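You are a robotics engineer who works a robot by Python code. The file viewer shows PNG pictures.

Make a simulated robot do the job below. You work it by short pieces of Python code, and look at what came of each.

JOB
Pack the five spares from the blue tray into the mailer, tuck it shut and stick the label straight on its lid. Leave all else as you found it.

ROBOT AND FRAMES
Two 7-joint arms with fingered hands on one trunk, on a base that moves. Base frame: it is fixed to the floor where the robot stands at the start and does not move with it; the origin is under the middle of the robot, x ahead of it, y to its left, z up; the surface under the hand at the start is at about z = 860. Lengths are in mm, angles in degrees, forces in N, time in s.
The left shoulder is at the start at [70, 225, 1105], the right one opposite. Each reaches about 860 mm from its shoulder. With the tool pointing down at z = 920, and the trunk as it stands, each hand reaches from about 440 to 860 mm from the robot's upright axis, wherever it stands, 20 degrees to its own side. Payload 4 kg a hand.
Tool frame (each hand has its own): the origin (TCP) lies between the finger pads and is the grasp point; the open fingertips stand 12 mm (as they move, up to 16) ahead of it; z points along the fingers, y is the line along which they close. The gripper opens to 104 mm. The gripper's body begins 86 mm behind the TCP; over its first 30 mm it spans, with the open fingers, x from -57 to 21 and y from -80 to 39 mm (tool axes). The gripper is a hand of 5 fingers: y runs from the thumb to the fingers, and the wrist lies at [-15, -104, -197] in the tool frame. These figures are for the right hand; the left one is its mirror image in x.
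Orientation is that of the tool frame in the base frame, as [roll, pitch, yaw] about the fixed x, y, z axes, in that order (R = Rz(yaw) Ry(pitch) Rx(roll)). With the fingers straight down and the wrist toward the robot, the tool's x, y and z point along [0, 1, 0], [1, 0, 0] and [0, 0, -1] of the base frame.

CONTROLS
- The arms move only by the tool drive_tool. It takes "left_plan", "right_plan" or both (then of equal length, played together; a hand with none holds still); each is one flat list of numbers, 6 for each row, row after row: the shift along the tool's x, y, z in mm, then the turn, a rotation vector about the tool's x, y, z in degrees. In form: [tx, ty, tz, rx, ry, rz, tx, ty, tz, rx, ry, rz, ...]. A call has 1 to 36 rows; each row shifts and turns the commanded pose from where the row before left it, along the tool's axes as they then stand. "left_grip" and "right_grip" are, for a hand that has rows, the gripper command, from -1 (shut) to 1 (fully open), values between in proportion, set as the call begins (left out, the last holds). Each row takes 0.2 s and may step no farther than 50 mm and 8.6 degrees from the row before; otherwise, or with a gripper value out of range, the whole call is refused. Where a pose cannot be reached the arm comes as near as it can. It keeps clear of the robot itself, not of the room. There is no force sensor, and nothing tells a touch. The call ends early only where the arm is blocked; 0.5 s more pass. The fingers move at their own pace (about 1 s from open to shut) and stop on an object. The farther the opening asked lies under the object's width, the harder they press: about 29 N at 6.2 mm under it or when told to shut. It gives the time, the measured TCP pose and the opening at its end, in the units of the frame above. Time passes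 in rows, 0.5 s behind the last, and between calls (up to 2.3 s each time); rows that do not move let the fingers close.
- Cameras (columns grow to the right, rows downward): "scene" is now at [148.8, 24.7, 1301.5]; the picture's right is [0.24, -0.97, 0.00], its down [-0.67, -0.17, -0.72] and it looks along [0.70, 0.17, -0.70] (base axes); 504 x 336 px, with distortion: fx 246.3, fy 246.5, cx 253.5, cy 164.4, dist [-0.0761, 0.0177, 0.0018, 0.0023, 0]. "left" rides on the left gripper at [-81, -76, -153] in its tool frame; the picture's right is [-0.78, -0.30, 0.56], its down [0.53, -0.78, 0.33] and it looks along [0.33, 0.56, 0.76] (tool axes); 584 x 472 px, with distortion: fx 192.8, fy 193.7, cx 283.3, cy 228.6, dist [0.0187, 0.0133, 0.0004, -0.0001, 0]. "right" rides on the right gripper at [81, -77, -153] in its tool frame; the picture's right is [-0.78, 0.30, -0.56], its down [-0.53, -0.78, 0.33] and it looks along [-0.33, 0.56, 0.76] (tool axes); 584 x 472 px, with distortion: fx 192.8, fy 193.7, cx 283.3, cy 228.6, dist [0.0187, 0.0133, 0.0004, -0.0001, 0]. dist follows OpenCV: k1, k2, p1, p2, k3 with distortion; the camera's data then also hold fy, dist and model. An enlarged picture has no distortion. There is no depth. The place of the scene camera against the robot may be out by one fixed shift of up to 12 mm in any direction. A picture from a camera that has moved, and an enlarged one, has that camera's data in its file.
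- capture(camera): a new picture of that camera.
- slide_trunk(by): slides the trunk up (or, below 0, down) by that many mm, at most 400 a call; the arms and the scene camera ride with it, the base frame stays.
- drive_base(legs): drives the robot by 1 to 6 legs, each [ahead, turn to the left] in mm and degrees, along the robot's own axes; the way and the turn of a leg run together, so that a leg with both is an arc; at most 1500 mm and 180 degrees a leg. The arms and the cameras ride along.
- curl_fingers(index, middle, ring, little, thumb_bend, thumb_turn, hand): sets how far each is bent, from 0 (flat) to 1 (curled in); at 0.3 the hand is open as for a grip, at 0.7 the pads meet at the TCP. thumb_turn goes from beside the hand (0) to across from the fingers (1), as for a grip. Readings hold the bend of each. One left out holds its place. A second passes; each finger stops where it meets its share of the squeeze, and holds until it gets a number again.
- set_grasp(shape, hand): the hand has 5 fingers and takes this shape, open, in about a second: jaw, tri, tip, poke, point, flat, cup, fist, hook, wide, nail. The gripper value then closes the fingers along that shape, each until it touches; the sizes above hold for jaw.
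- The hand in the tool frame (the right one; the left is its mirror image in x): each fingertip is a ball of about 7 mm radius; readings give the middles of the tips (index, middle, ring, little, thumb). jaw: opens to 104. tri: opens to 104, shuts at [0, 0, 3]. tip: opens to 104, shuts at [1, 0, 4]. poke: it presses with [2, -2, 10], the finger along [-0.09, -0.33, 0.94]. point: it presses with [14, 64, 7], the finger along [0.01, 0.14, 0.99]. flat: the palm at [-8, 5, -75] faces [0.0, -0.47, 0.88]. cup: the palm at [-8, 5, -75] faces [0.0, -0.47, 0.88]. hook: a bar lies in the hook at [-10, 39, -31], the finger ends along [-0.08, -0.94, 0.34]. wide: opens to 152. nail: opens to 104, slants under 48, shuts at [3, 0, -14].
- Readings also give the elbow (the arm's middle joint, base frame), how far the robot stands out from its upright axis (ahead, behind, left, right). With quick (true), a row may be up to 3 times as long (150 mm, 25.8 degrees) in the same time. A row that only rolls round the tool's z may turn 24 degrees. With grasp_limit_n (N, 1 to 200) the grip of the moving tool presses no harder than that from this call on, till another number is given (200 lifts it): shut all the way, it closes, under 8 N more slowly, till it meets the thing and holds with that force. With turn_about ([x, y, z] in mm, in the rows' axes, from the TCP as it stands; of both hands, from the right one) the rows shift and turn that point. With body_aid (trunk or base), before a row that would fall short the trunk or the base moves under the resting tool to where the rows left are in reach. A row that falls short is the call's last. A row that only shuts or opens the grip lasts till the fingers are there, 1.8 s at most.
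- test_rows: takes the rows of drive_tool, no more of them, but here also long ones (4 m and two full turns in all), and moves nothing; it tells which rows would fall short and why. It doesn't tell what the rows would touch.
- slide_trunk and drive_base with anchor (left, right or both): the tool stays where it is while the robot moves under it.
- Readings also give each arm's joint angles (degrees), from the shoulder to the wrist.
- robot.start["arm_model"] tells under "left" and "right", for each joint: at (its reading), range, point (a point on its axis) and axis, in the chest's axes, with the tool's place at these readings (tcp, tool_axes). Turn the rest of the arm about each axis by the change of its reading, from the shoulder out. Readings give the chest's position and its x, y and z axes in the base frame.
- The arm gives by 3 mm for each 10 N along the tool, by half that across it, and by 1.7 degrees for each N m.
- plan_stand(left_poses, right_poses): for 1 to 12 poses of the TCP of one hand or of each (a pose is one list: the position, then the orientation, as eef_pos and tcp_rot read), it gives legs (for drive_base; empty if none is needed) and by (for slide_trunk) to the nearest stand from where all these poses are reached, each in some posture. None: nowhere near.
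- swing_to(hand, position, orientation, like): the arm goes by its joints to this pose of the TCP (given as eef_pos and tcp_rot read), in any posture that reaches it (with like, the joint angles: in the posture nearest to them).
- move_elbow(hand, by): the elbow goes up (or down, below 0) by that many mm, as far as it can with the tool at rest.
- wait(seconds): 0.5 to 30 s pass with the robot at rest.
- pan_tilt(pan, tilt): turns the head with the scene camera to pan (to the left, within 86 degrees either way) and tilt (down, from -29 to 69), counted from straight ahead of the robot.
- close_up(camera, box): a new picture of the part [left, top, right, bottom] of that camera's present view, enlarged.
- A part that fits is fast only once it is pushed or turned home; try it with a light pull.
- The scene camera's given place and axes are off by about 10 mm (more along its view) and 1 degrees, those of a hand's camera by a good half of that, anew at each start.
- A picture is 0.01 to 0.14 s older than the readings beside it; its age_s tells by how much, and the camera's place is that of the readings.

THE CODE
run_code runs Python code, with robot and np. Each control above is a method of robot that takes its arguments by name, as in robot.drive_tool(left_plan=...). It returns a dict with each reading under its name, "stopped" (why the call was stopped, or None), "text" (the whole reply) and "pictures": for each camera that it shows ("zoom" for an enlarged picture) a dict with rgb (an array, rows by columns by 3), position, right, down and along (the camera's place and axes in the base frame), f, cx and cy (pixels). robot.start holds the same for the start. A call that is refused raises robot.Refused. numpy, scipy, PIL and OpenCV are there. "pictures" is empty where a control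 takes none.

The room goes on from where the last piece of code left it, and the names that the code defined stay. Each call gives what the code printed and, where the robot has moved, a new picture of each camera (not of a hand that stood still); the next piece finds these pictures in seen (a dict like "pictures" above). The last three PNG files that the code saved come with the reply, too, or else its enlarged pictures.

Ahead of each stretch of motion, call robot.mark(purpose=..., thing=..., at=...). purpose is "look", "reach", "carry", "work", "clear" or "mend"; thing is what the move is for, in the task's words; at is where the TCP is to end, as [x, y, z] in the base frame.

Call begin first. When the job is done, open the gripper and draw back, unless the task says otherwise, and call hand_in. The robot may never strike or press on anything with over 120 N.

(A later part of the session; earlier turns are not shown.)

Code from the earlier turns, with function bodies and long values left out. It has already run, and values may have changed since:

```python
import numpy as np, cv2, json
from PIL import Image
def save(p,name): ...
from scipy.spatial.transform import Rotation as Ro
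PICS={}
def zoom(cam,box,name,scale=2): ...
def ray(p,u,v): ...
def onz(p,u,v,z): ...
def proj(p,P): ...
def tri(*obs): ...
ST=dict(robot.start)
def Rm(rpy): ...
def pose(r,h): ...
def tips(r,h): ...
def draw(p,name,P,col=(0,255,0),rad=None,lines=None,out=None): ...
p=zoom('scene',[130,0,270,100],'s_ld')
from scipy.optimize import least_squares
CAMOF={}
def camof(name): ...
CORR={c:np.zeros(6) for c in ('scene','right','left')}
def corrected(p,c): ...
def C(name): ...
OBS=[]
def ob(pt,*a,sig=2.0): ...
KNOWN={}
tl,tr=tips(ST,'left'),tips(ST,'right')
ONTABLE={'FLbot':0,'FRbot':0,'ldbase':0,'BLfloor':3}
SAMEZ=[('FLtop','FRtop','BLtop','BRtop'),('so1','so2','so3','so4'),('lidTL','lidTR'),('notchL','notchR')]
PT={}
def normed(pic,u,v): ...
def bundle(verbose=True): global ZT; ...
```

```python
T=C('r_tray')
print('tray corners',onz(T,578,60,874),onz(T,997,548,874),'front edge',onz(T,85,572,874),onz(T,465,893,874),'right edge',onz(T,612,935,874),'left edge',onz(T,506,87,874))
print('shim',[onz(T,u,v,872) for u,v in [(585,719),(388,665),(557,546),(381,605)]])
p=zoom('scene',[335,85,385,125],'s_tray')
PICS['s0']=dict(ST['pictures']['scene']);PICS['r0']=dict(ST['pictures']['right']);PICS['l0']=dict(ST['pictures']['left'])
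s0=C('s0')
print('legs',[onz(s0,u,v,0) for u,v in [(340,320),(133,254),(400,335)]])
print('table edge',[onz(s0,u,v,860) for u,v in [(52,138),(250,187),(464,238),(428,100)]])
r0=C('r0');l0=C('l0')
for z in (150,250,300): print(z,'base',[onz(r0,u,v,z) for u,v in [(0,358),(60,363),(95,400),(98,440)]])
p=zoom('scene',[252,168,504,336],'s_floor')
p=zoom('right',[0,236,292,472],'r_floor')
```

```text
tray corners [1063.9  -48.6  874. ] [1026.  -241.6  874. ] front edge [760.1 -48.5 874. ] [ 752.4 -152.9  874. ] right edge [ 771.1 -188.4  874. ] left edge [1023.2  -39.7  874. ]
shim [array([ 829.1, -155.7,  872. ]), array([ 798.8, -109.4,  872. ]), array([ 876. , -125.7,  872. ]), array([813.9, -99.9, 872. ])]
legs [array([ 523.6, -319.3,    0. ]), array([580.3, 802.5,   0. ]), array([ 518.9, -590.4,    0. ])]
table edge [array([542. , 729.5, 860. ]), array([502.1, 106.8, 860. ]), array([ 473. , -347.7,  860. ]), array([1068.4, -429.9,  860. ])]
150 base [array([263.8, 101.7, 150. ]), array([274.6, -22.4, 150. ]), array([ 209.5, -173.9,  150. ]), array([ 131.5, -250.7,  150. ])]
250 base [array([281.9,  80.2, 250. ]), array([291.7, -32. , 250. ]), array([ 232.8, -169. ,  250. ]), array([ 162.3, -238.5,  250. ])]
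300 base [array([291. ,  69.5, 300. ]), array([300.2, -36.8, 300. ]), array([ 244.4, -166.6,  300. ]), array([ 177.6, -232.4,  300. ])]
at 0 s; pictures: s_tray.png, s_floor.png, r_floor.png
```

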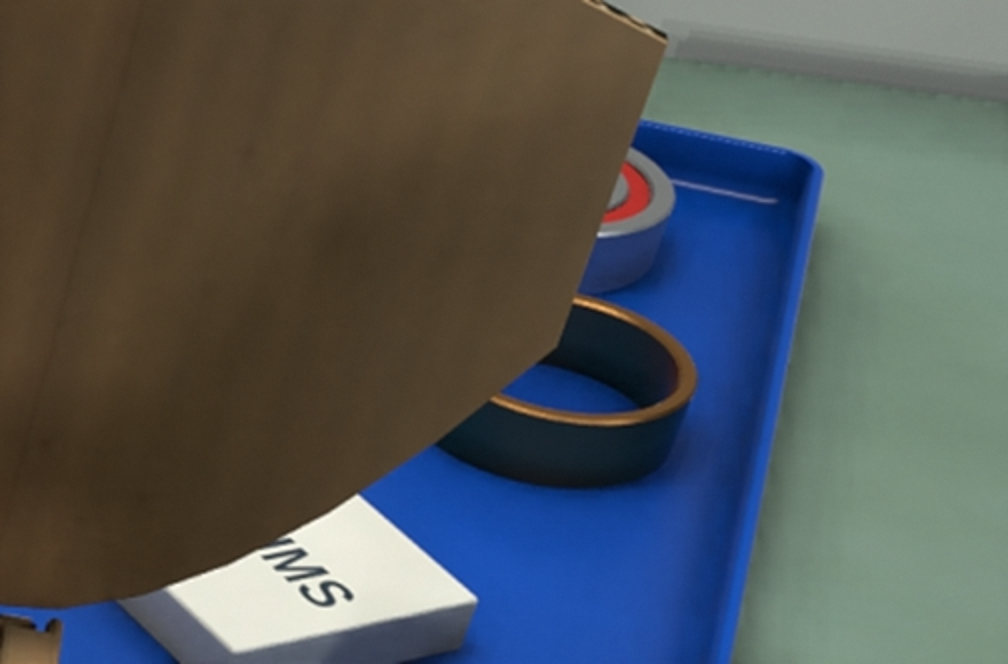

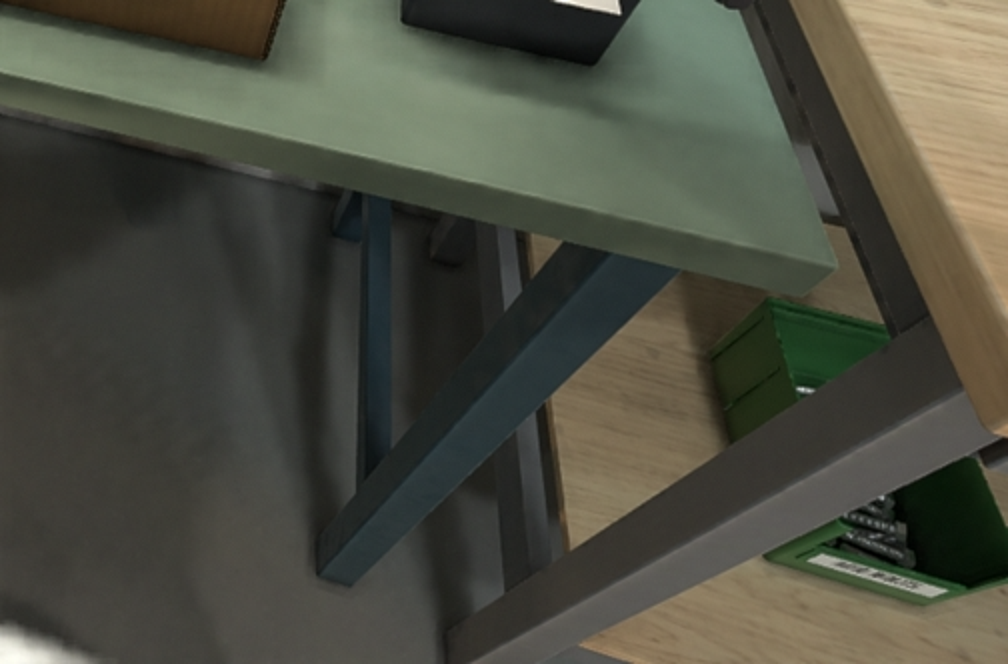

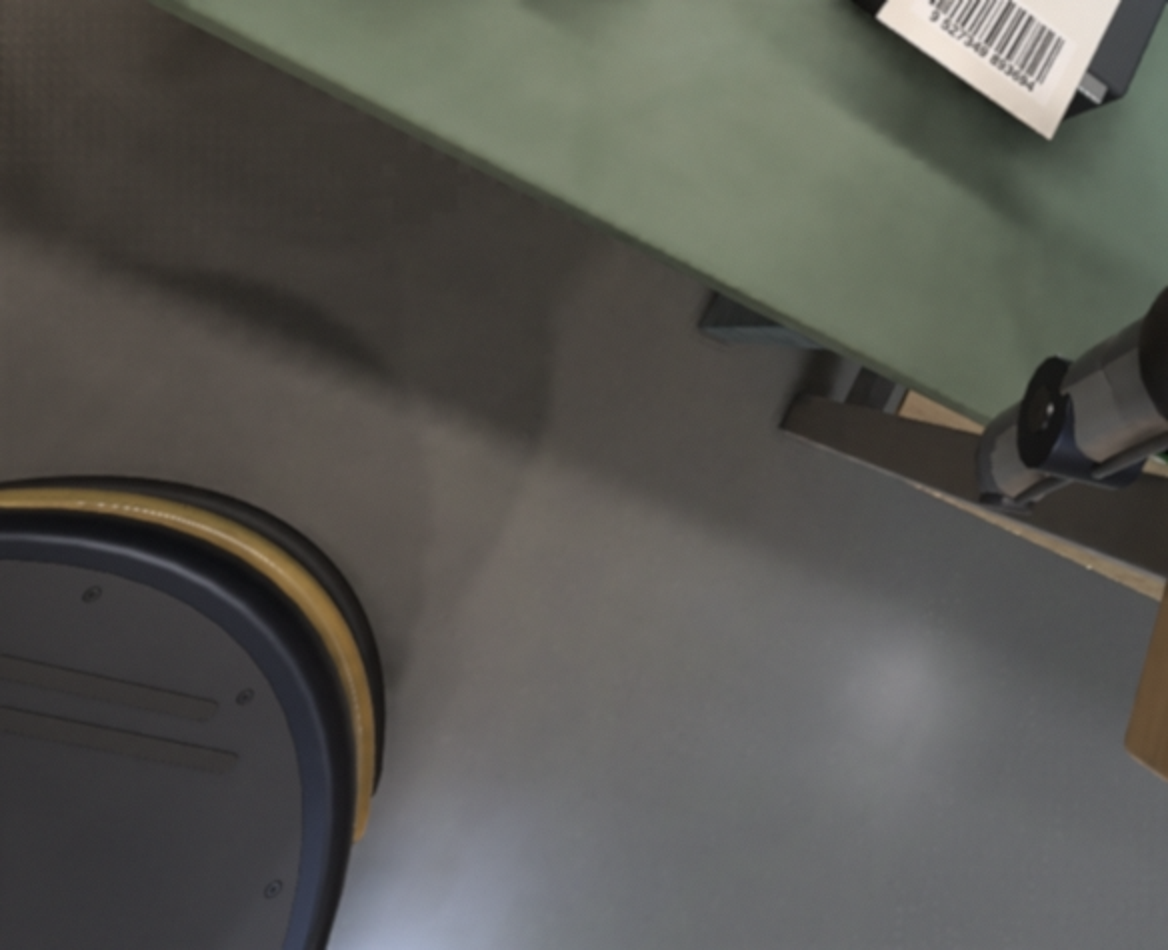

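```python
p=zoom('scene',[384,30,504,190],'s_side')
p=zoom('right',[300,120,500,300],'r_side')
p=zoom('right',[260,280,480,472],'r_side2')
```

```text
at 0 s; pictures: s_side.png, r_side.png, r_side2.png
```

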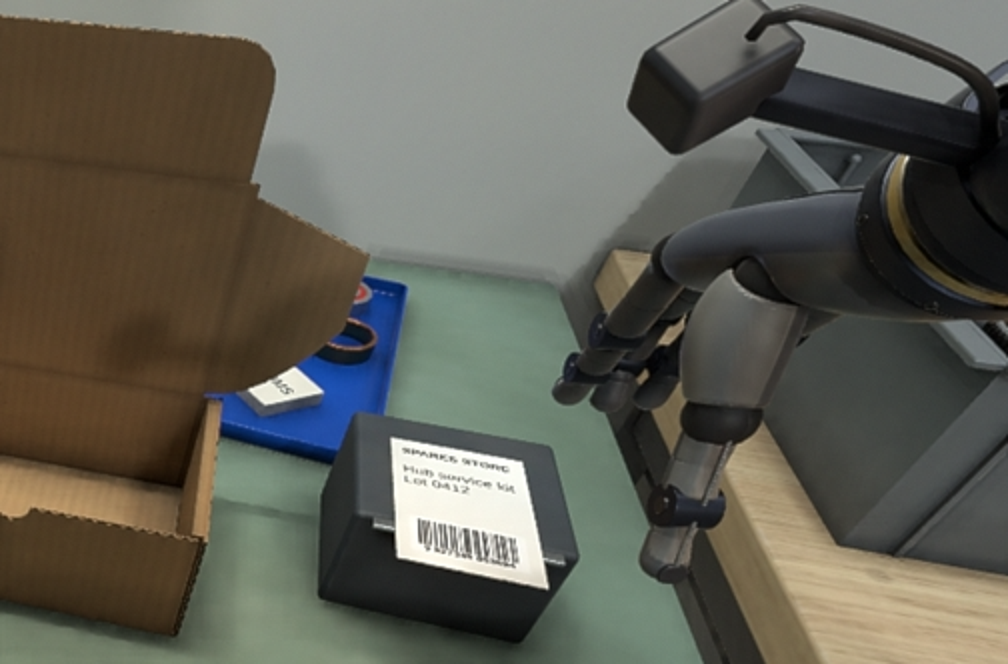

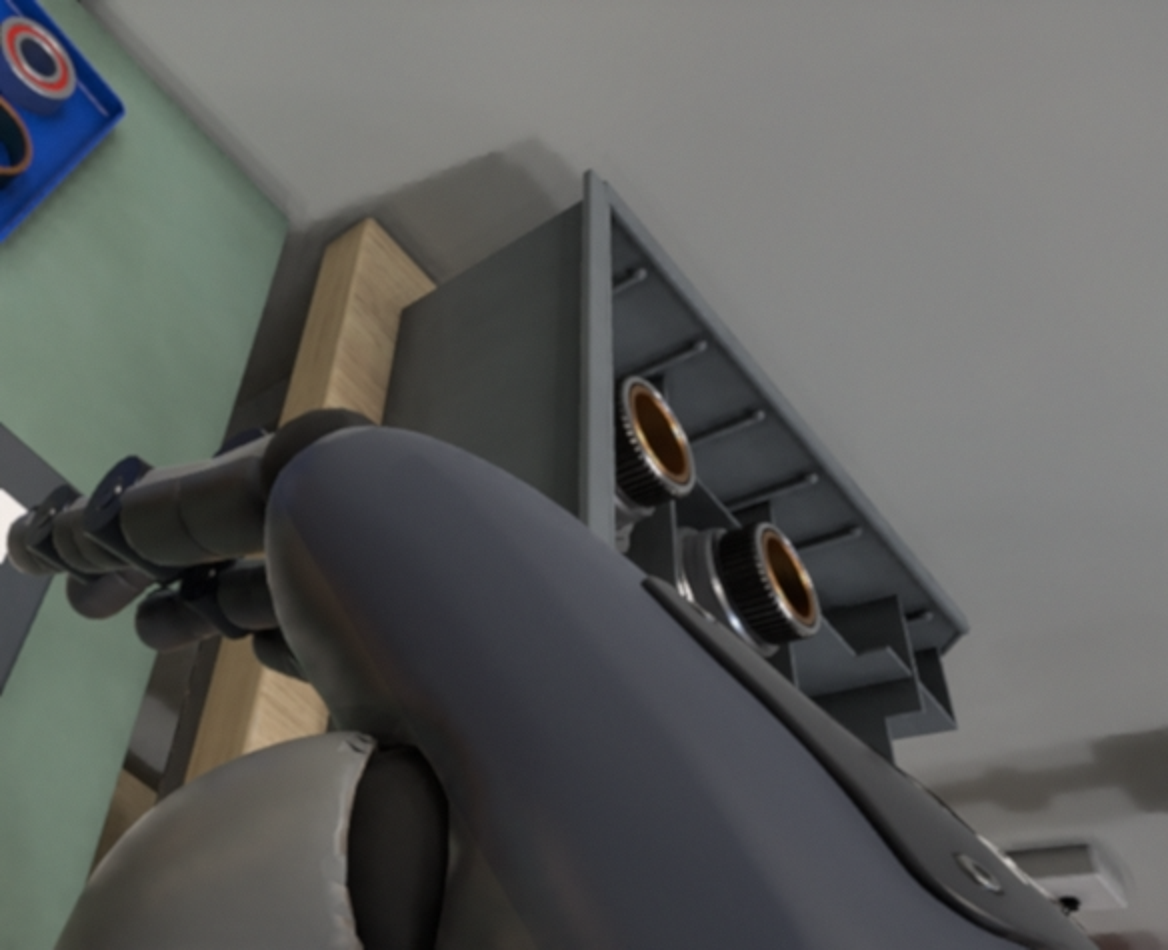

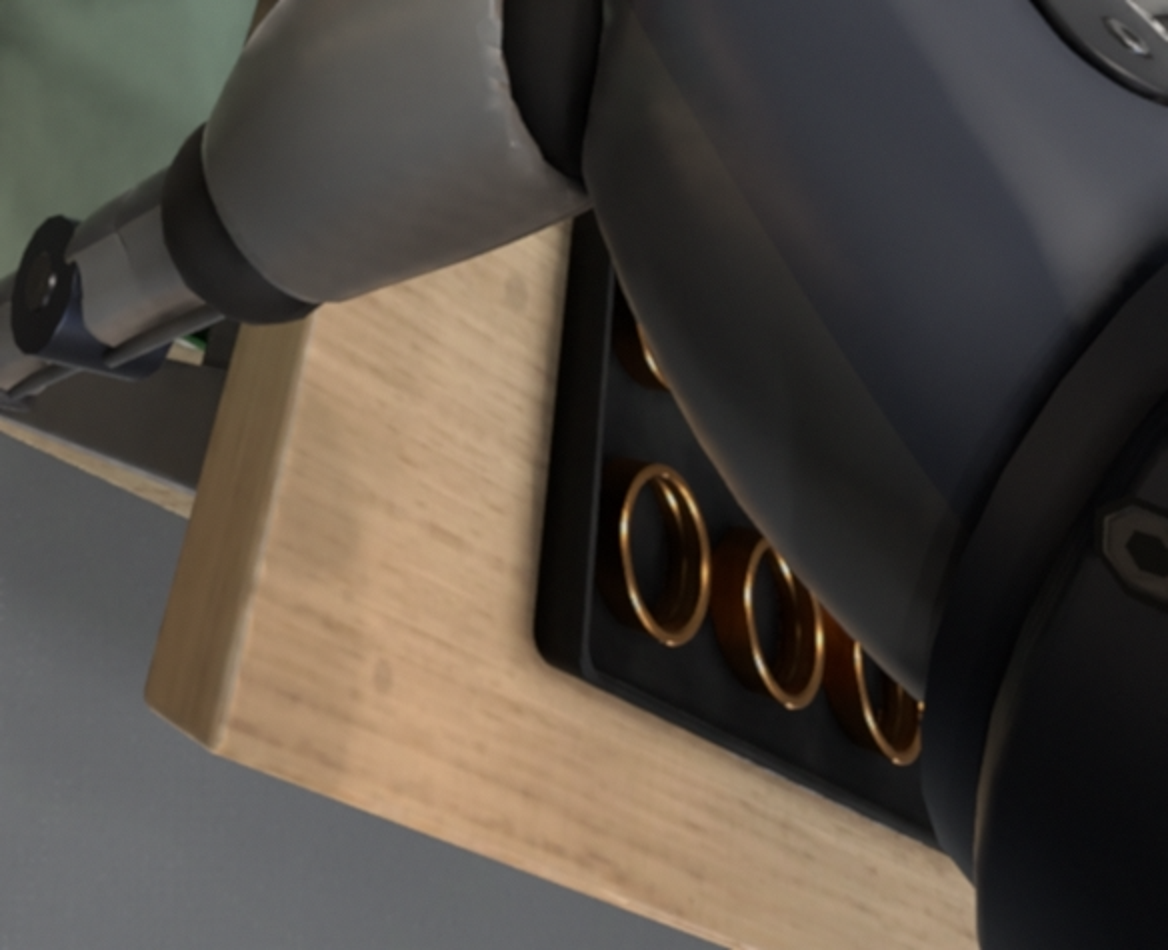

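```python
a,b,c=C('s_side'),C('r_side'),C('r_side2')
print('bench back corner',tri((a,612,249),(b,372,219)))
print('bin top back corner',tri((a,757,130),(b,589,170)))
zb=tri((a,612,249),(b,372,219))[0][2]
print('bench front corner',onz(c,218,750,zb),'bin bottom front',onz(a,838,543,zb), 'black tray',onz(c,540,650,zb))
zt=tri((a,757,130),(b,589,170))[0][2]
print('bin top front',onz(a,998,372,zt))
AM=ST['arm_model']
def fk(h,q,full=False):
    m=AM[h]; R=np.eye(3); t=np.zeros(3); P=[];A=[]
    for i in range(7):
        p=np.array(m['point'][i]);ax=np.array(m['axis'][i]);ax=ax/np.linalg.norm(ax)
        P.append(R@p+t);A.append(R@ax)
        Ri=Ro.from_rotvec(ax*np.radians(q[i]-m['at'][i])).as_matrix()
        t=R@(p-Ri@p)+t; R=R@Ri
    X=R@np.array(m['tcp'])+t; Rt=R@np.array(m['tool_axes']).T
    return (X,Rt,np.array(P),np.array(A)) if full else (X,Rt)
def ik(h,X,Rt,chest,q0,head=0,wreg=0.02):
    Rc=Ro.from_euler('z',head,degrees=True).as_matrix()
    Xc=Rc.T@(np.array(X)-chest); Rtc=Rc.T@Rt
    rg=np.array(AM[h]['range']); q0=np.clip(q0,rg[:,0]+1.01,rg[:,1]-1.01)
    def f(q):
        x,R=fk(h,q); return np.r_[x-Xc,3*np.degrees(Ro.from_matrix(Rtc.T@R).as_rotvec()),wreg*(q-q0)]
    s=least_squares(f,q0,bounds=(rg[:,0]+1,rg[:,1]-1),max_nfev=60)
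    x,R,P,A=fk(h,s.x,True)
    return s.x,np.linalg.norm(s.fun[:6]),(Rc@P.T).T+chest
def Rdown(a,tilt=0,lean=0):
    # fingers down, tool y at heading a; tilt about tool x, lean about tool y
    y=np.array([np.cos(np.radians(a)),np.sin(np.radians(a)),0]);z=np.array([0,0,-1.]);x=np.cross(y,z)
    return np.stack([x,y,z],1)@Ro.from_euler('x',tilt,degrees=True).as_matrix()@Ro.from_euler('y',lean,degrees=True).as_matrix()
def rpy(R): return Ro.from_matrix(R).as_euler('xyz',degrees=True)
print(Rdown(0),rpy(Rdown(0)))
T=C('r_tray')
for nm,(u,v),zs in [('bush',(758,579),(878,882)),('bearing',(844,456),(876,880)),('seal',(632,350),(868,872))]:
    print(nm,[onz(T,u,v,z) for z in zs])
St=C('s_tray')
print('bush',tri((T,758,579),(St,575,360)),'bearing',tri((T,844,456),(St,578,188)))
```

```text
bench back corner (array([1124.1, -435. ,  886.4]), [1.4, 1.4])
bin top back corner (array([1034.3, -445.4, 1028.3]), [0.7, 0.7])
bench front corner [ 398.  -398.1  886.4] bin bottom front [ 709.9 -458.7  886.4] black tray [ 447.4 -538.   886.4]
bin top front [ 680.3 -433.6 1028.3]
[[ 0.  1.  0.]
 [ 1.  0.  0.]
 [ 0.  0. -1.]] [180.   0.  90.]
bush [array([ 916.8, -176.1,  878. ]), array([ 911. , -175.4,  882. ])]
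bearing [array([ 999.2, -181. ,  876. ]), array([ 992.4, -180.3,  880. ])]
seal [array([ 975.4, -111.5,  868. ]), array([ 969.1, -111.6,  872. ])]
bush (array([ 903.9, -175.6,  885.5]), [1.5, 1.5]) bearing (array([ 966.7, -179.1,  892.6]), [2.6, 2.6])
at 0 s; pictures: none, as the robot has not moved
```

```python
qR=np.array(ST['right_joint angles']);qL=np.array(ST['left_joint angles'])
P=[((990,-180,872),0),((990,-180,872),30),((975,-110,868),20),((912,-176,874),30),((838,-127,868),33),((838,-127,868),123),((880,-40,870),70),((700,-215,1000),30),((600,-100,990),20),((630,20,868),0),((630,85,868),0),((630,85,868),30)]
for bx,dz in [(230,0),(250,100),(280,150)]:
    print('---',bx,dz)
    for X,a in P:
        q,e,J=ik('right',X,Rdown(a),np.array([bx,0,1105.+dz]),qR)
        print(X,a,'err %.1f'%e,q,'elbow',J[3],'wrist',J[5])
print(robot.plan_stand(right_poses=[list(X)+list(map(float,rpy(Rdown(a)))) for X,a in P])['text'])
r=robot.test_rows(right_plan=[0,100,0,0,0,0]); print(r)
```

```text
--- 230 0
(990, -180, 872) 0 err 0.0 [ 69.3  17.2 -48.2  54.4  36.7 -70.6  25.6] elbow [ 603.6 -308.1 1004.4] wrist [ 885.6 -195.  1069.2]
(990, -180, 872) 30 err 0.0 [ 70.4  15.9 -39.6  43.9  54.2 -67.8 -17.3] elbow [ 607.3 -303.2 1011.9] wrist [ 907.  -245.2 1069.2]
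(975, -110, 868) 20 err 0.0 [ 68.2  13.2 -46.8  54.6  44.7 -68.3   7.8] elbow [ 606.4 -286.2  997.5] wrist [ 882.  -159.8 1065.2]
(912, -176, 874) 30 err 0.0 [ 59.5  27.6 -40.5  75.5  53.7 -75.   -1.5] elbow [ 564.7 -366.4  966.6] wrist [ 829.1 -241.2 1071.2]
(838, -127, 868) 33 err 0.0 [ 53.5  30.9 -43.2  95.2  51.7 -78.5  10.2] elbow [ 541.6 -382.9  944.1] wrist [ 758.6 -196.5 1065.2]
(838, -127, 868) 123 err 0.1 [  69.    10.5  -34.6   43.6   75.3 -112.2  -95.4] elbow [ 610.6 -274.2 1003.4] wrist [ 907.4 -206.4 1065.2]
(880, -40, 870) 70 err 0.0 [ 62.6  11.5 -39.2  63.4  65.8 -81.9 -37.3] elbow [ 596.4 -278.3  969. ] wrist [ 858.4 -143.3 1067.2]
(700, -215, 1000) 30 err 0.0 [  52.    47.1  -21.3  124.3   69.7 -101.5   21.6] elbow [ 492.4 -462.   978.3] wrist [ 617.1 -280.2 1197.2]
(600, -100, 990) 20 err 4.0 [  68.8   34.5  -45.5  143.    65.8 -114.    66.5] elbow [ 565.9 -400.4 1017. ] wrist [ 512.6 -147.9 1190. ]
(630, 20, 868) 0 err 0.0 [  67.3   13.8  -79.7  126.4   35.7 -114.    94.4] elbow [ 601.1 -284.9  982.7] wrist [ 525.6    4.9 1065.3]
(630, 85, 868) 0 err 0.0 [  68.9    2.5  -81.8  116.    35.4 -114.    96.4] elbow [ 609.4 -219.3  989. ] wrist [ 525.6   70.  1065.3]
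(630, 85, 868) 30 err 0.0 [  54.5    8.2  -68.   121.    29.5 -101.9   56.2] elbow [ 572.3 -253.7  920. ] wrist [ 547.1   19.8 1065.3]
--- 250 100
(990, -180, 872) 0 err 0.0 [ 59.3  18.6 -50.2  56.6  33.  -62.1  29.3] elbow [ 599.7 -315.6 1054.2] wrist [ 885.6 -195.  1069.2]
(990, -180, 872) 30 err 0.0 [ 60.1  17.4 -41.2  46.9  53.9 -59.  -17.7] elbow [ 603.7 -311.3 1059.1] wrist [ 907.1 -245.2 1069.2]
(975, -110, 868) 20 err 0.0 [ 58.6  14.7 -49.6  56.4  41.8 -59.1   9.8] elbow [ 602.4 -294.2 1048. ] wrist [ 882.  -159.8 1065.2]
(912, -176, 874) 30 err 0.0 [ 49.5  29.5 -43.7  76.7  51.2 -64.   -1.3] elbow [ 552.7 -375.3 1024.9] wrist [ 829.1 -241.2 1071.2]
(838, -127, 868) 33 err 0.0 [ 43.7  33.3 -48.1  95.2  46.3 -66.3  11. ] elbow [ 525.5 -394.  1009. ] wrist [ 758.6 -196.5 1065.3]
(838, -127, 868) 123 err 0.1 [  58.9   12.2  -37.3   46.3   74.  -104.3 -100. ] elbow [ 606.6 -282.7 1051. ] wrist [ 907.4 -206.4 1065.3]
(880, -40, 870) 70 err 0.0 [ 52.8  13.2 -42.3  64.8  64.3 -72.8 -40.9] elbow [ 587.1 -287.3 1020.7] wrist [ 858.4 -143.2 1067.2]
(700, -215, 1000) 30 err 0.0 [ 34.2  56.5 -25.4 131.   62.  -83.2  22. ] elbow [ 441.1 -495.6 1058.9] wrist [ 617.1 -280.2 1197.3]
(600, -100, 990) 20 err 25.7 [  45.2   31.3  -46.7  143.    44.5 -114.    55.1] elbow [ 535.  -384.  1010.8] wrist [ 544.3 -135.8 1197.4]
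(630, 20, 868) 0 err 0.0 [  40.5   14.3  -76.9  123.4    7.1 -110.1   79.7] elbow [ 534.2 -287.7  961.3] wrist [ 525.6    5.  1065.3]
(630, 85, 868) 0 err 0.0 [  43.7    3.3  -80.4  113.2    7.6 -111.    83.1] elbow [ 550.5 -224.1  968.2] wrist [ 525.6   70.  1065.3]
(630, 85, 868) 30 err 0.0 [ 42.9  12.2 -76.3 118.5  15.9 -91.2  56.3] elbow [ 545.6 -275.6  968.9] wrist [ 547.1   19.8 1065.3]
--- 280 150
(990, -180, 872) 0 err 0.0 [ 52.5  21.3 -51.3  62.5  29.7 -59.5  33.7] elbow [ 605.9 -330.2 1074.3] wrist [ 885.6 -195.  1069.3]
(990, -180, 872) 30 err 0.0 [ 52.7  20.7 -43.2  54.3  53.1 -55.1 -14.3] elbow [ 608.  -329.1 1076.7] wrist [ 907.1 -245.2 1069.2]
(975, -110, 868) 20 err 0.0 [ 52.2  17.5 -51.8  62.2  39.  -55.6  14. ] elbow [ 609.8 -309.4 1069. ] wrist [ 882.  -159.8 1065.2]
(912, -176, 874) 30 err 0.0 [ 43.1  32.2 -46.1  80.8  49.1 -58.4   1.4] elbow [ 556.1 -388.7 1055.2] wrist [ 829.1 -241.2 1071.3]
(838, -127, 868) 33 err 0.0 [ 37.9  35.8 -51.4  97.7  42.1 -60.1  14.1] elbow [ 529.7 -405.5 1044.4] wrist [ 758.6 -196.5 1065.3]
(838, -127, 868) 123 err 0.0 [  51.3   15.1  -39.    53.6   74.7 -100.3  -99.1] elbow [ 610.8 -298.8 1066. ] wrist [ 907.4 -206.4 1065.3]
(880, -40, 870) 70 err 0.0 [ 46.4  15.9 -45.   69.7  63.5 -67.8 -40. ] elbow [ 592.2 -301.6 1043.6] wrist [ 858.4 -143.2 1067.2]
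(700, -215, 1000) 30 err 0.0 [ 30.5  67.4 -36.8 135.7  56.4 -67.8  28.5] elbow [ 433.5 -525.2 1144.6] wrist [ 617.1 -280.2 1197.3]
(600, -100, 990) 20 err 39.1 [  31.4   28.3  -47.7  143.    30.9 -114.    48.3] elbow [ 516.2 -368.3 1007.9] wrist [ 561.6 -124.9 1195.5]
(630, 20, 868) 0 err 0.0 [  34.    15.8  -82.2  121.9   -0.9 -105.8   82.3] elbow [ 532.5 -296.1  988.8] wrist [ 525.6    5.  1065.3]
(630, 85, 868) 0 err 0.0 [  37.3    4.5  -85.5  111.8    0.6 -107.3   85.7] elbow [ 551.2 -231.1  992.9] wrist [ 525.6   70.  1065.3]
(630, 85, 868) 30 err 0.0 [ 36.6  13.5 -81.5 117.3   7.7 -87.   58.6] elbow [ 546.5 -283.   995.7] wrist [ 547.1   19.8 1065.3]
legs: [[300.0, 0.0], [0.0, 15.0]]
by: -200.0
{'stopped': None, 'text': 'every row is in reach\nright fingertips at the last pose, as now bent (base frame): [[681.0, -200.0, 1044.0], [682.0, -217.0, 1043.0], [682.0, -234.0, 1047.0], [680.0, -249.0, 1066.0], [564.0, -206.0, 1045.0]]', 'every row is in reach': '', 'right fingertips at the last pose, as now bent (base frame)': [[681.0, -200.0, 1044.0], [682.0, -217.0, 1043.0], [682.0, -234.0, 1047.0], [680.0, -249.0, 1066.0], [564.0, -206.0, 1045.0]], 'pictures': {}}
at 0 s; pictures: scene
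```

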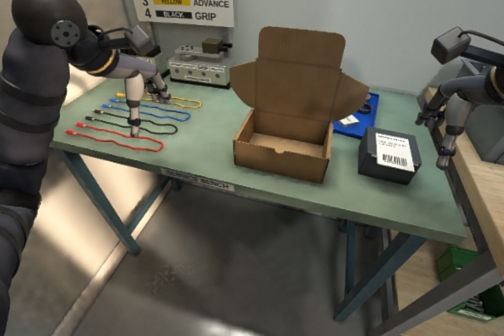

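```python
def swivels(h,X,R,chest,q0,head=0):
    # family of solutions by fixing joint 3 
    out=[]
    Rc=Ro.from_euler('z',head,degrees=True).as_matrix()
    Xc=Rc.T@(np.array(X)-chest); Rtc=Rc.T@R; rg=np.array(AM[h]['range']); q=np.array(q0,float)
    for j3 in range(-110,20,15):
        def f(v):
            qq=np.r_[v[:2],j3,v[2:]]; x,Rr_=fk(h,qq); return np.r_[x-Xc,3*np.degrees(Ro.from_matrix(Rtc.T@Rr_).as_rotvec())]
        keep=[0,1,3,4,5,6]
        s=least_squares(f,np.clip(q[keep],rg[keep,0]+1.1,rg[keep,1]-1.1),bounds=(rg[keep,0]+1,rg[keep,1]-1),max_nfev=40)
        if np.linalg.norm(s.fun)<1:
            qq=np.r_[s.x[:2],j3,s.x[2:]]; J=(Rc@fk(h,qq,True)[2].T).T+chest; out.append((qq,J[3]))
    return out
for bx,dz in [(210,40),(220,100),(235,160)]:
    print('---',bx,dz)
    for X,a in [((995,-180,872),0),((690,-215,985),45),((615,-170,980),45),((600,-90,975),45),((610,-90,975),20),((625,20,965),20),((630,20,868),20),((630,85,868),20)]:
        o=swivels('right',X,Rdown(a),np.array([bx,0,1105.+dz]),qR)
        print(X,a,[(int(q[2]),int(q[3]),int(q[5]),np.round(e).astype(int).tolist()) for q,e in o[::2]])
```

```text
--- 210 40
(995, -180, 872) 0 [(-110, 39, -43, [603, -293, 1135]), (-80, 39, -53, [598, -297, 1091]), (-50, 39, -60, [592, -278, 1050]), (-20, 39, -65, [587, -240, 1023]), (10, 39, -65, [584, -192, 1020])]
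(690, -215, 985) 45 [(-110, 119, -50, [412, -524, 1194]), (-80, 119, -60, [418, -526, 1143]), (-50, 119, -71, [426, -515, 1084]), (-20, 119, -92, [447, -464, 990])]
(615, -170, 980) 45 [(-110, 136, -51, [404, -527, 1195]), (-80, 136, -61, [410, -529, 1143]), (-50, 136, -73, [418, -519, 1083]), (-20, 136, -95, [437, -462, 976])]
(600, -90, 975) 45 [(-110, 138, -51, [480, -475, 1229]), (-80, 138, -68, [491, -480, 1137]), (-50, 138, -87, [496, -449, 1033])]
(610, -90, 975) 20 [(-110, 140, -67, [508, -441, 1248]), (-80, 140, -86, [524, -448, 1135]), (-50, 140, -107, [522, -404, 1008])]
(625, 20, 965) 20 [(-110, 127, -66, [569, -316, 1278]), (-80, 127, -94, [591, -330, 1110])]
(630, 20, 868) 20 [(-110, 124, -73, [596, -320, 1161]), (-80, 124, -93, [558, -333, 1002]), (-50, 124, -106, [454, -253, 865])]
(630, 85, 868) 20 [(-110, 115, -73, [609, -248, 1171]), (-80, 115, -96, [569, -265, 990]), (-50, 115, -105, [431, -169, 857])]
--- 220 100
(995, -180, 872) 0 [(-110, 39, -39, [611, -292, 1162]), (-80, 39, -48, [601, -296, 1120]), (-50, 39, -55, [591, -278, 1080]), (-20, 39, -59, [584, -240, 1054]), (10, 39, -59, [580, -192, 1051])]
(690, -215, 985) 45 [(-110, 121, -44, [421, -527, 1229]), (-80, 121, -53, [417, -529, 1180]), (-50, 121, -64, [416, -520, 1124]), (-20, 121, -84, [420, -472, 1028])]
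(615, -170, 980) 45 [(-110, 138, -47, [416, -530, 1225]), (-80, 138, -56, [411, -531, 1176]), (-50, 138, -66, [406, -522, 1118]), (-20, 138, -87, [400, -469, 1011])]
(600, -90, 975) 45 [(-110, 140, -52, [503, -476, 1239]), (-80, 140, -67, [491, -481, 1147]), (-50, 140, -84, [471, -450, 1045]), (-20, 140, -112, [424, -302, 913])]
(610, -90, 975) 20 [(-110, 142, -71, [537, -441, 1248]), (-80, 142, -87, [523, -448, 1133]), (-50, 142, -104, [488, -403, 1009])]
(625, 20, 965) 20 [(-110, 128, -73, [602, -314, 1267]), (-80, 128, -96, [584, -329, 1095]), (-50, 128, -113, [485, -241, 939])]
(630, 20, 868) 20 [(-110, 122, -76, [601, -322, 1150]), (-80, 122, -89, [531, -335, 1008]), (-50, 122, -96, [409, -258, 898])]
(630, 85, 868) 20 [(-110, 113, -76, [616, -251, 1156]), (-80, 113, -92, [541, -267, 995]), (-50, 113, -95, [390, -178, 893])]
--- 235 160
(995, -180, 872) 0 [(-110, 37, -34, [620, -290, 1189]), (-80, 37, -43, [607, -293, 1149]), (-50, 37, -49, [594, -275, 1112]), (-20, 37, -53, [584, -239, 1088]), (10, 37, -53, [580, -193, 1085])]
(690, -215, 985) 45 [(-110, 123, -38, [435, -529, 1265]), (-80, 123, -47, [422, -531, 1219]), (-50, 123, -57, [410, -522, 1165]), (-20, 123, -76, [397, -476, 1070]), (10, 123, -111, [414, -274, 957])]
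(615, -170, 980) 45 [(-110, 138, -44, [432, -530, 1255]), (-80, 138, -51, [415, -532, 1209]), (-50, 138, -60, [397, -523, 1154]), (-20, 138, -79, [366, -469, 1051])]
(600, -90, 975) 45 [(-110, 140, -54, [520, -476, 1246]), (-80, 140, -65, [486, -481, 1160]), (-50, 140, -79, [442, -450, 1065]), (-20, 140, -102, [363, -302, 949])]
(610, -90, 975) 20 [(-110, 142, -75, [554, -441, 1240]), (-80, 142, -86, [510, -448, 1134]), (-50, 142, -97, [444, -403, 1024]), (-20, 141, -106, [321, -191, 937])]
(625, 20, 965) 20 [(-110, 128, -78, [622, -315, 1247]), (-80, 128, -96, [562, -329, 1086]), (-50, 128, -104, [431, -243, 960])]
(630, 20, 868) 20 [(-110, 118, -76, [597, -324, 1146]), (-80, 118, -84, [505, -336, 1027]), (-50, 118, -85, [374, -265, 944])]
(630, 85, 868) 20 [(-110, 109, -77, [612, -255, 1147]), (-80, 109, -87, [513, -270, 1012]), (-50, 109, -84, [359, -187, 941])]
at 0 s; pictures: none, as the robot has not moved
```

```python
LAST={}
def show(r,hands=('left','right')):
    LAST.update({k:v for k,v in r.items() if k!='pictures'})
    print('t',r.get('time_s'),'stopped',r.get('stopped'))
    for h in hands:
        if h+'_eef_pos' in r: print(h,r[h+'_eef_pos'],r[h+'_tcp_rot'],'w',r.get(h+'_width'),'q',r.get(h+'_joint angles'),'elb',r.get(h+'_elbow'))
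robot.mark(purpose='reach',thing='spares in the blue tray',at=[755,-205,1197])
r=robot.slide_trunk(by=150); show(r)
r=robot.drive_base(legs=[[232,0]]); show(r)
r=robot.pan_tilt(pan=-4,tilt=56); show(r); print(r['text'])
```

```text
t 2.4 stopped None
left [495.6, 305.5, 1179.0] [179.9, 0.1, 90.0] w 103.8 q [52.7, 46.6, -12.6, 119.7, 55.0, -115.1, 32.8] elb [265.1, 462.7, 1129.9]
right [523.6, -206.4, 1196.2] [-179.9, 0.0, 90.0] w 103.2 q [68.7, 37.7, -33.5, 115.5, 53.1, -115.3, 46.7] elb [326.4, -416.3, 1172.1]
t 4.7 stopped None
left [721.9, 306.2, 1179.7] [179.9, 0.1, 90.0] w 103.8 q [52.8, 46.6, -12.6, 119.7, 55.0, -115.2, 32.8] elb [491.4, 461.5, 1131.6]
right [751.7, -205.6, 1197.3] [-180.0, 0.0, 90.0] w 103.2 q [68.7, 37.6, -33.5, 115.5, 53.2, -115.3, 46.7] elb [555.5, -418.5, 1170.9]
t 5.9 stopped None
left [722.4, 306.3, 1179.5] [179.9, 0.1, 90.0] w 103.8 q [52.8, 46.6, -12.6, 119.7, 55.0, -115.2, 32.8] elb [491.4, 461.5, 1131.6]
right [752.2, -205.6, 1197.1] [-179.9, 0.0, 90.0] w 103.2 q [68.7, 37.6, -33.5, 115.5, 53.2, -115.3, 46.7] elb [555.5, -418.5, 1170.9]
time_s: 5.9
left_eef_pos: [722.4, 306.3, 1179.5]
left_tcp_rot: [179.9, 0.1, 90.0]
left_width: 103.8
left_shape: jaw
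left_bend: [0.3, 0.3, 0.3, 0.3, 0.3, 0.97]
left_fingertips: [[-5.8, 58.1, 2.9], [11.4, 59.1, 4.1], [27.7, 59.7, 0.0], [42.8, 56.7, -19.0], [0.1, -58.9, 1.5]]
left_joint angles: [52.8, 46.6, -12.6, 119.7, 55.0, -115.2, 32.8]
left_elbow: [491.4, 461.5, 1131.6]
right_eef_pos: [752.2, -205.6, 1197.1]
right_tcp_rot: [-179.9, 0.0, 90.0]
right_width: 103.2
right_shape: jaw
right_bend: [0.3, 0.3, 0.3, 0.3, 0.3, 0.97]
right_fingertips: [[5.4, 58.2, 3.1], [-10.6, 58.1, 4.3], [-27.7, 59.4, 0.6], [-41.9, 57.3, -19.0], [0.2, -59.8, 2.7]]
right_joint angles: [68.7, 37.6, -33.5, 115.5, 53.2, -115.3, 46.7]
right_elbow: [555.5, -418.5, 1170.9]
trunk travel left (down, up): [-749.0, 191.0]
robot x, y, heading: [231.2, -1.8, 0.0]
stands out: [599.0, 270.0, 542.0, 496.0]
chest position: [227.8, 0.4, 1253.9]
chest axes: [[1.0, 0.0, -0.0001], [0.0, 1.0, -0.0001], [0.0001, 0.0001, 1.0]]
head pan, tilt: [-4.0, 55.9]
at 6 s; pictures: scene, right, left
```

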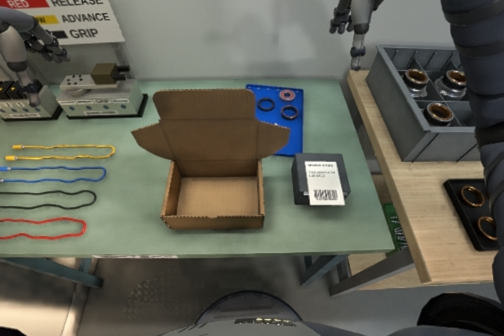

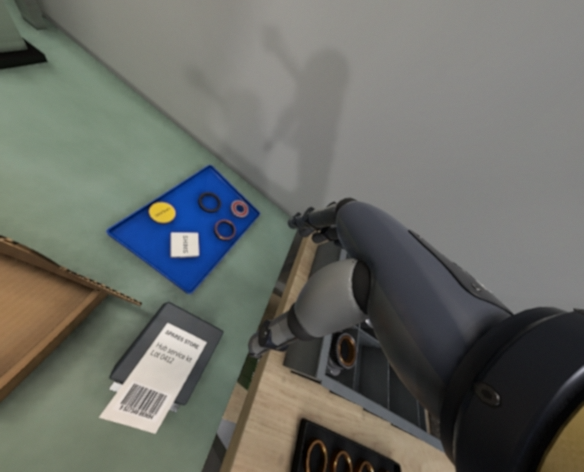

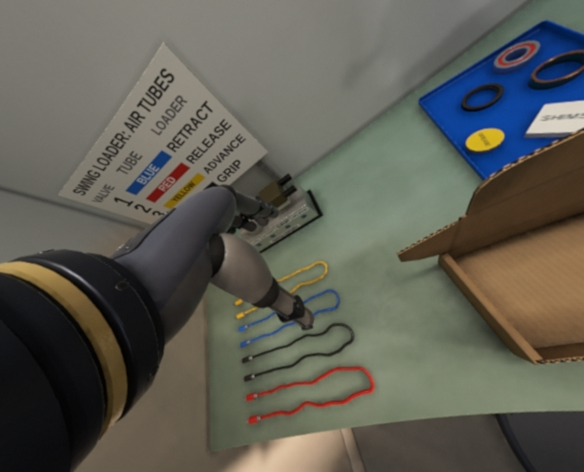

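```python
zoom('right',[135,165,265,275],'r_t1')
zoom('left',[410,10,584,170],'l_t1')
zoom('scene',[235,75,355,215],'s_t1')
```

```text
at 6 s; pictures: r_t1.png, l_t1.png, s_t1.png
```

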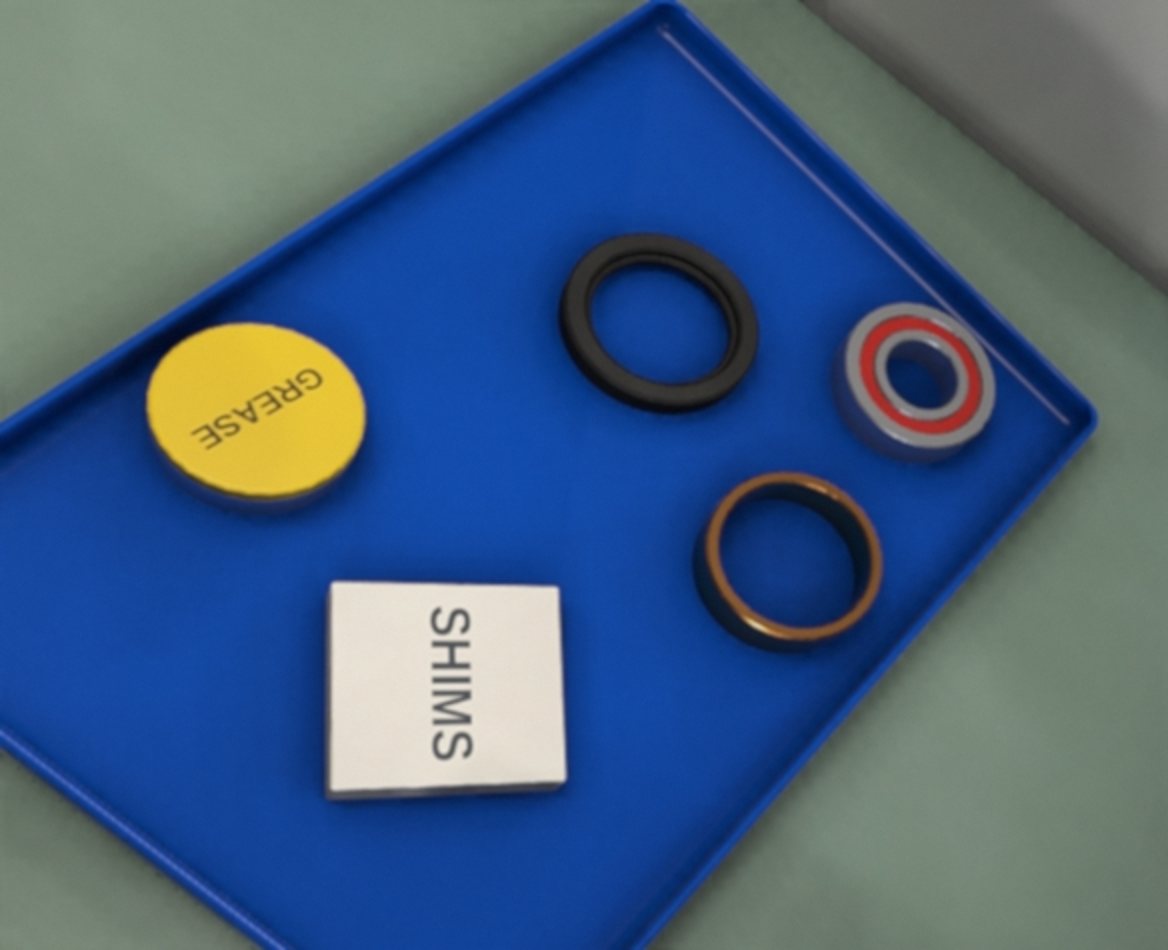

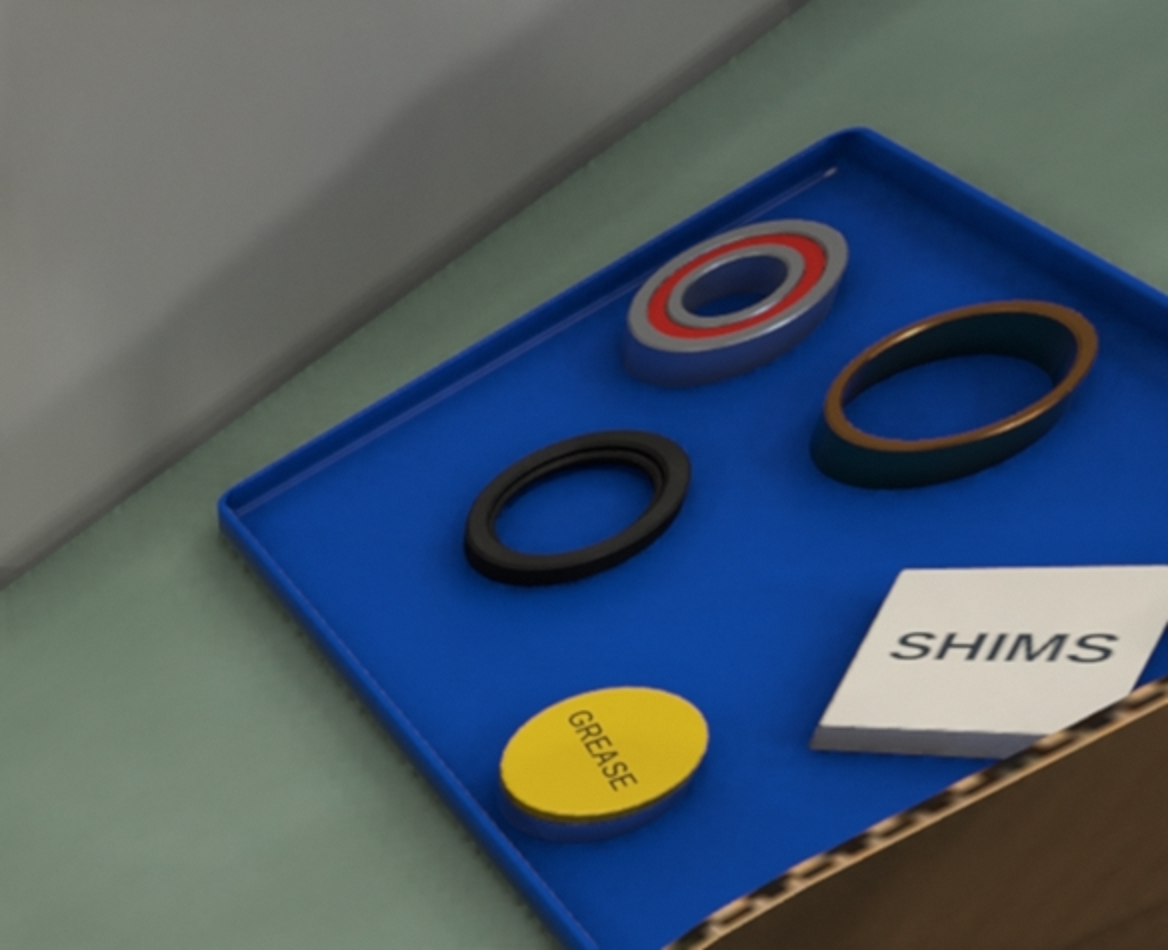

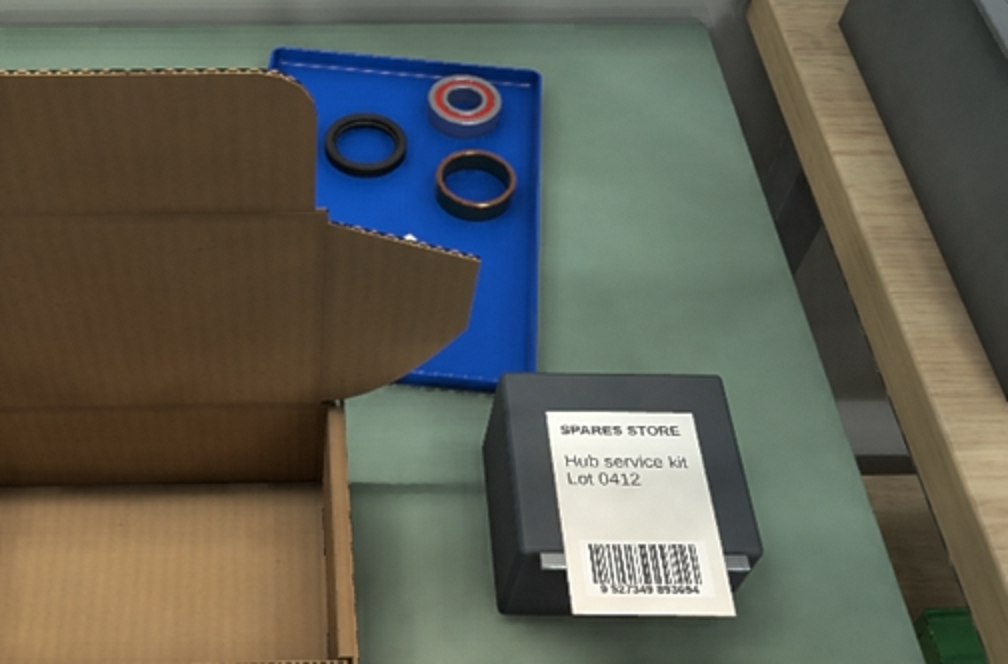

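```python
zoom('scene',[120,80,300,240],'s_b1')
zoom('right',[0,225,240,445],'r_b1')
zoom('left',[384,120,584,380],'l_b1')
```

```text
at 6 s; pictures: s_b1.png, r_b1.png, l_b1.png
```

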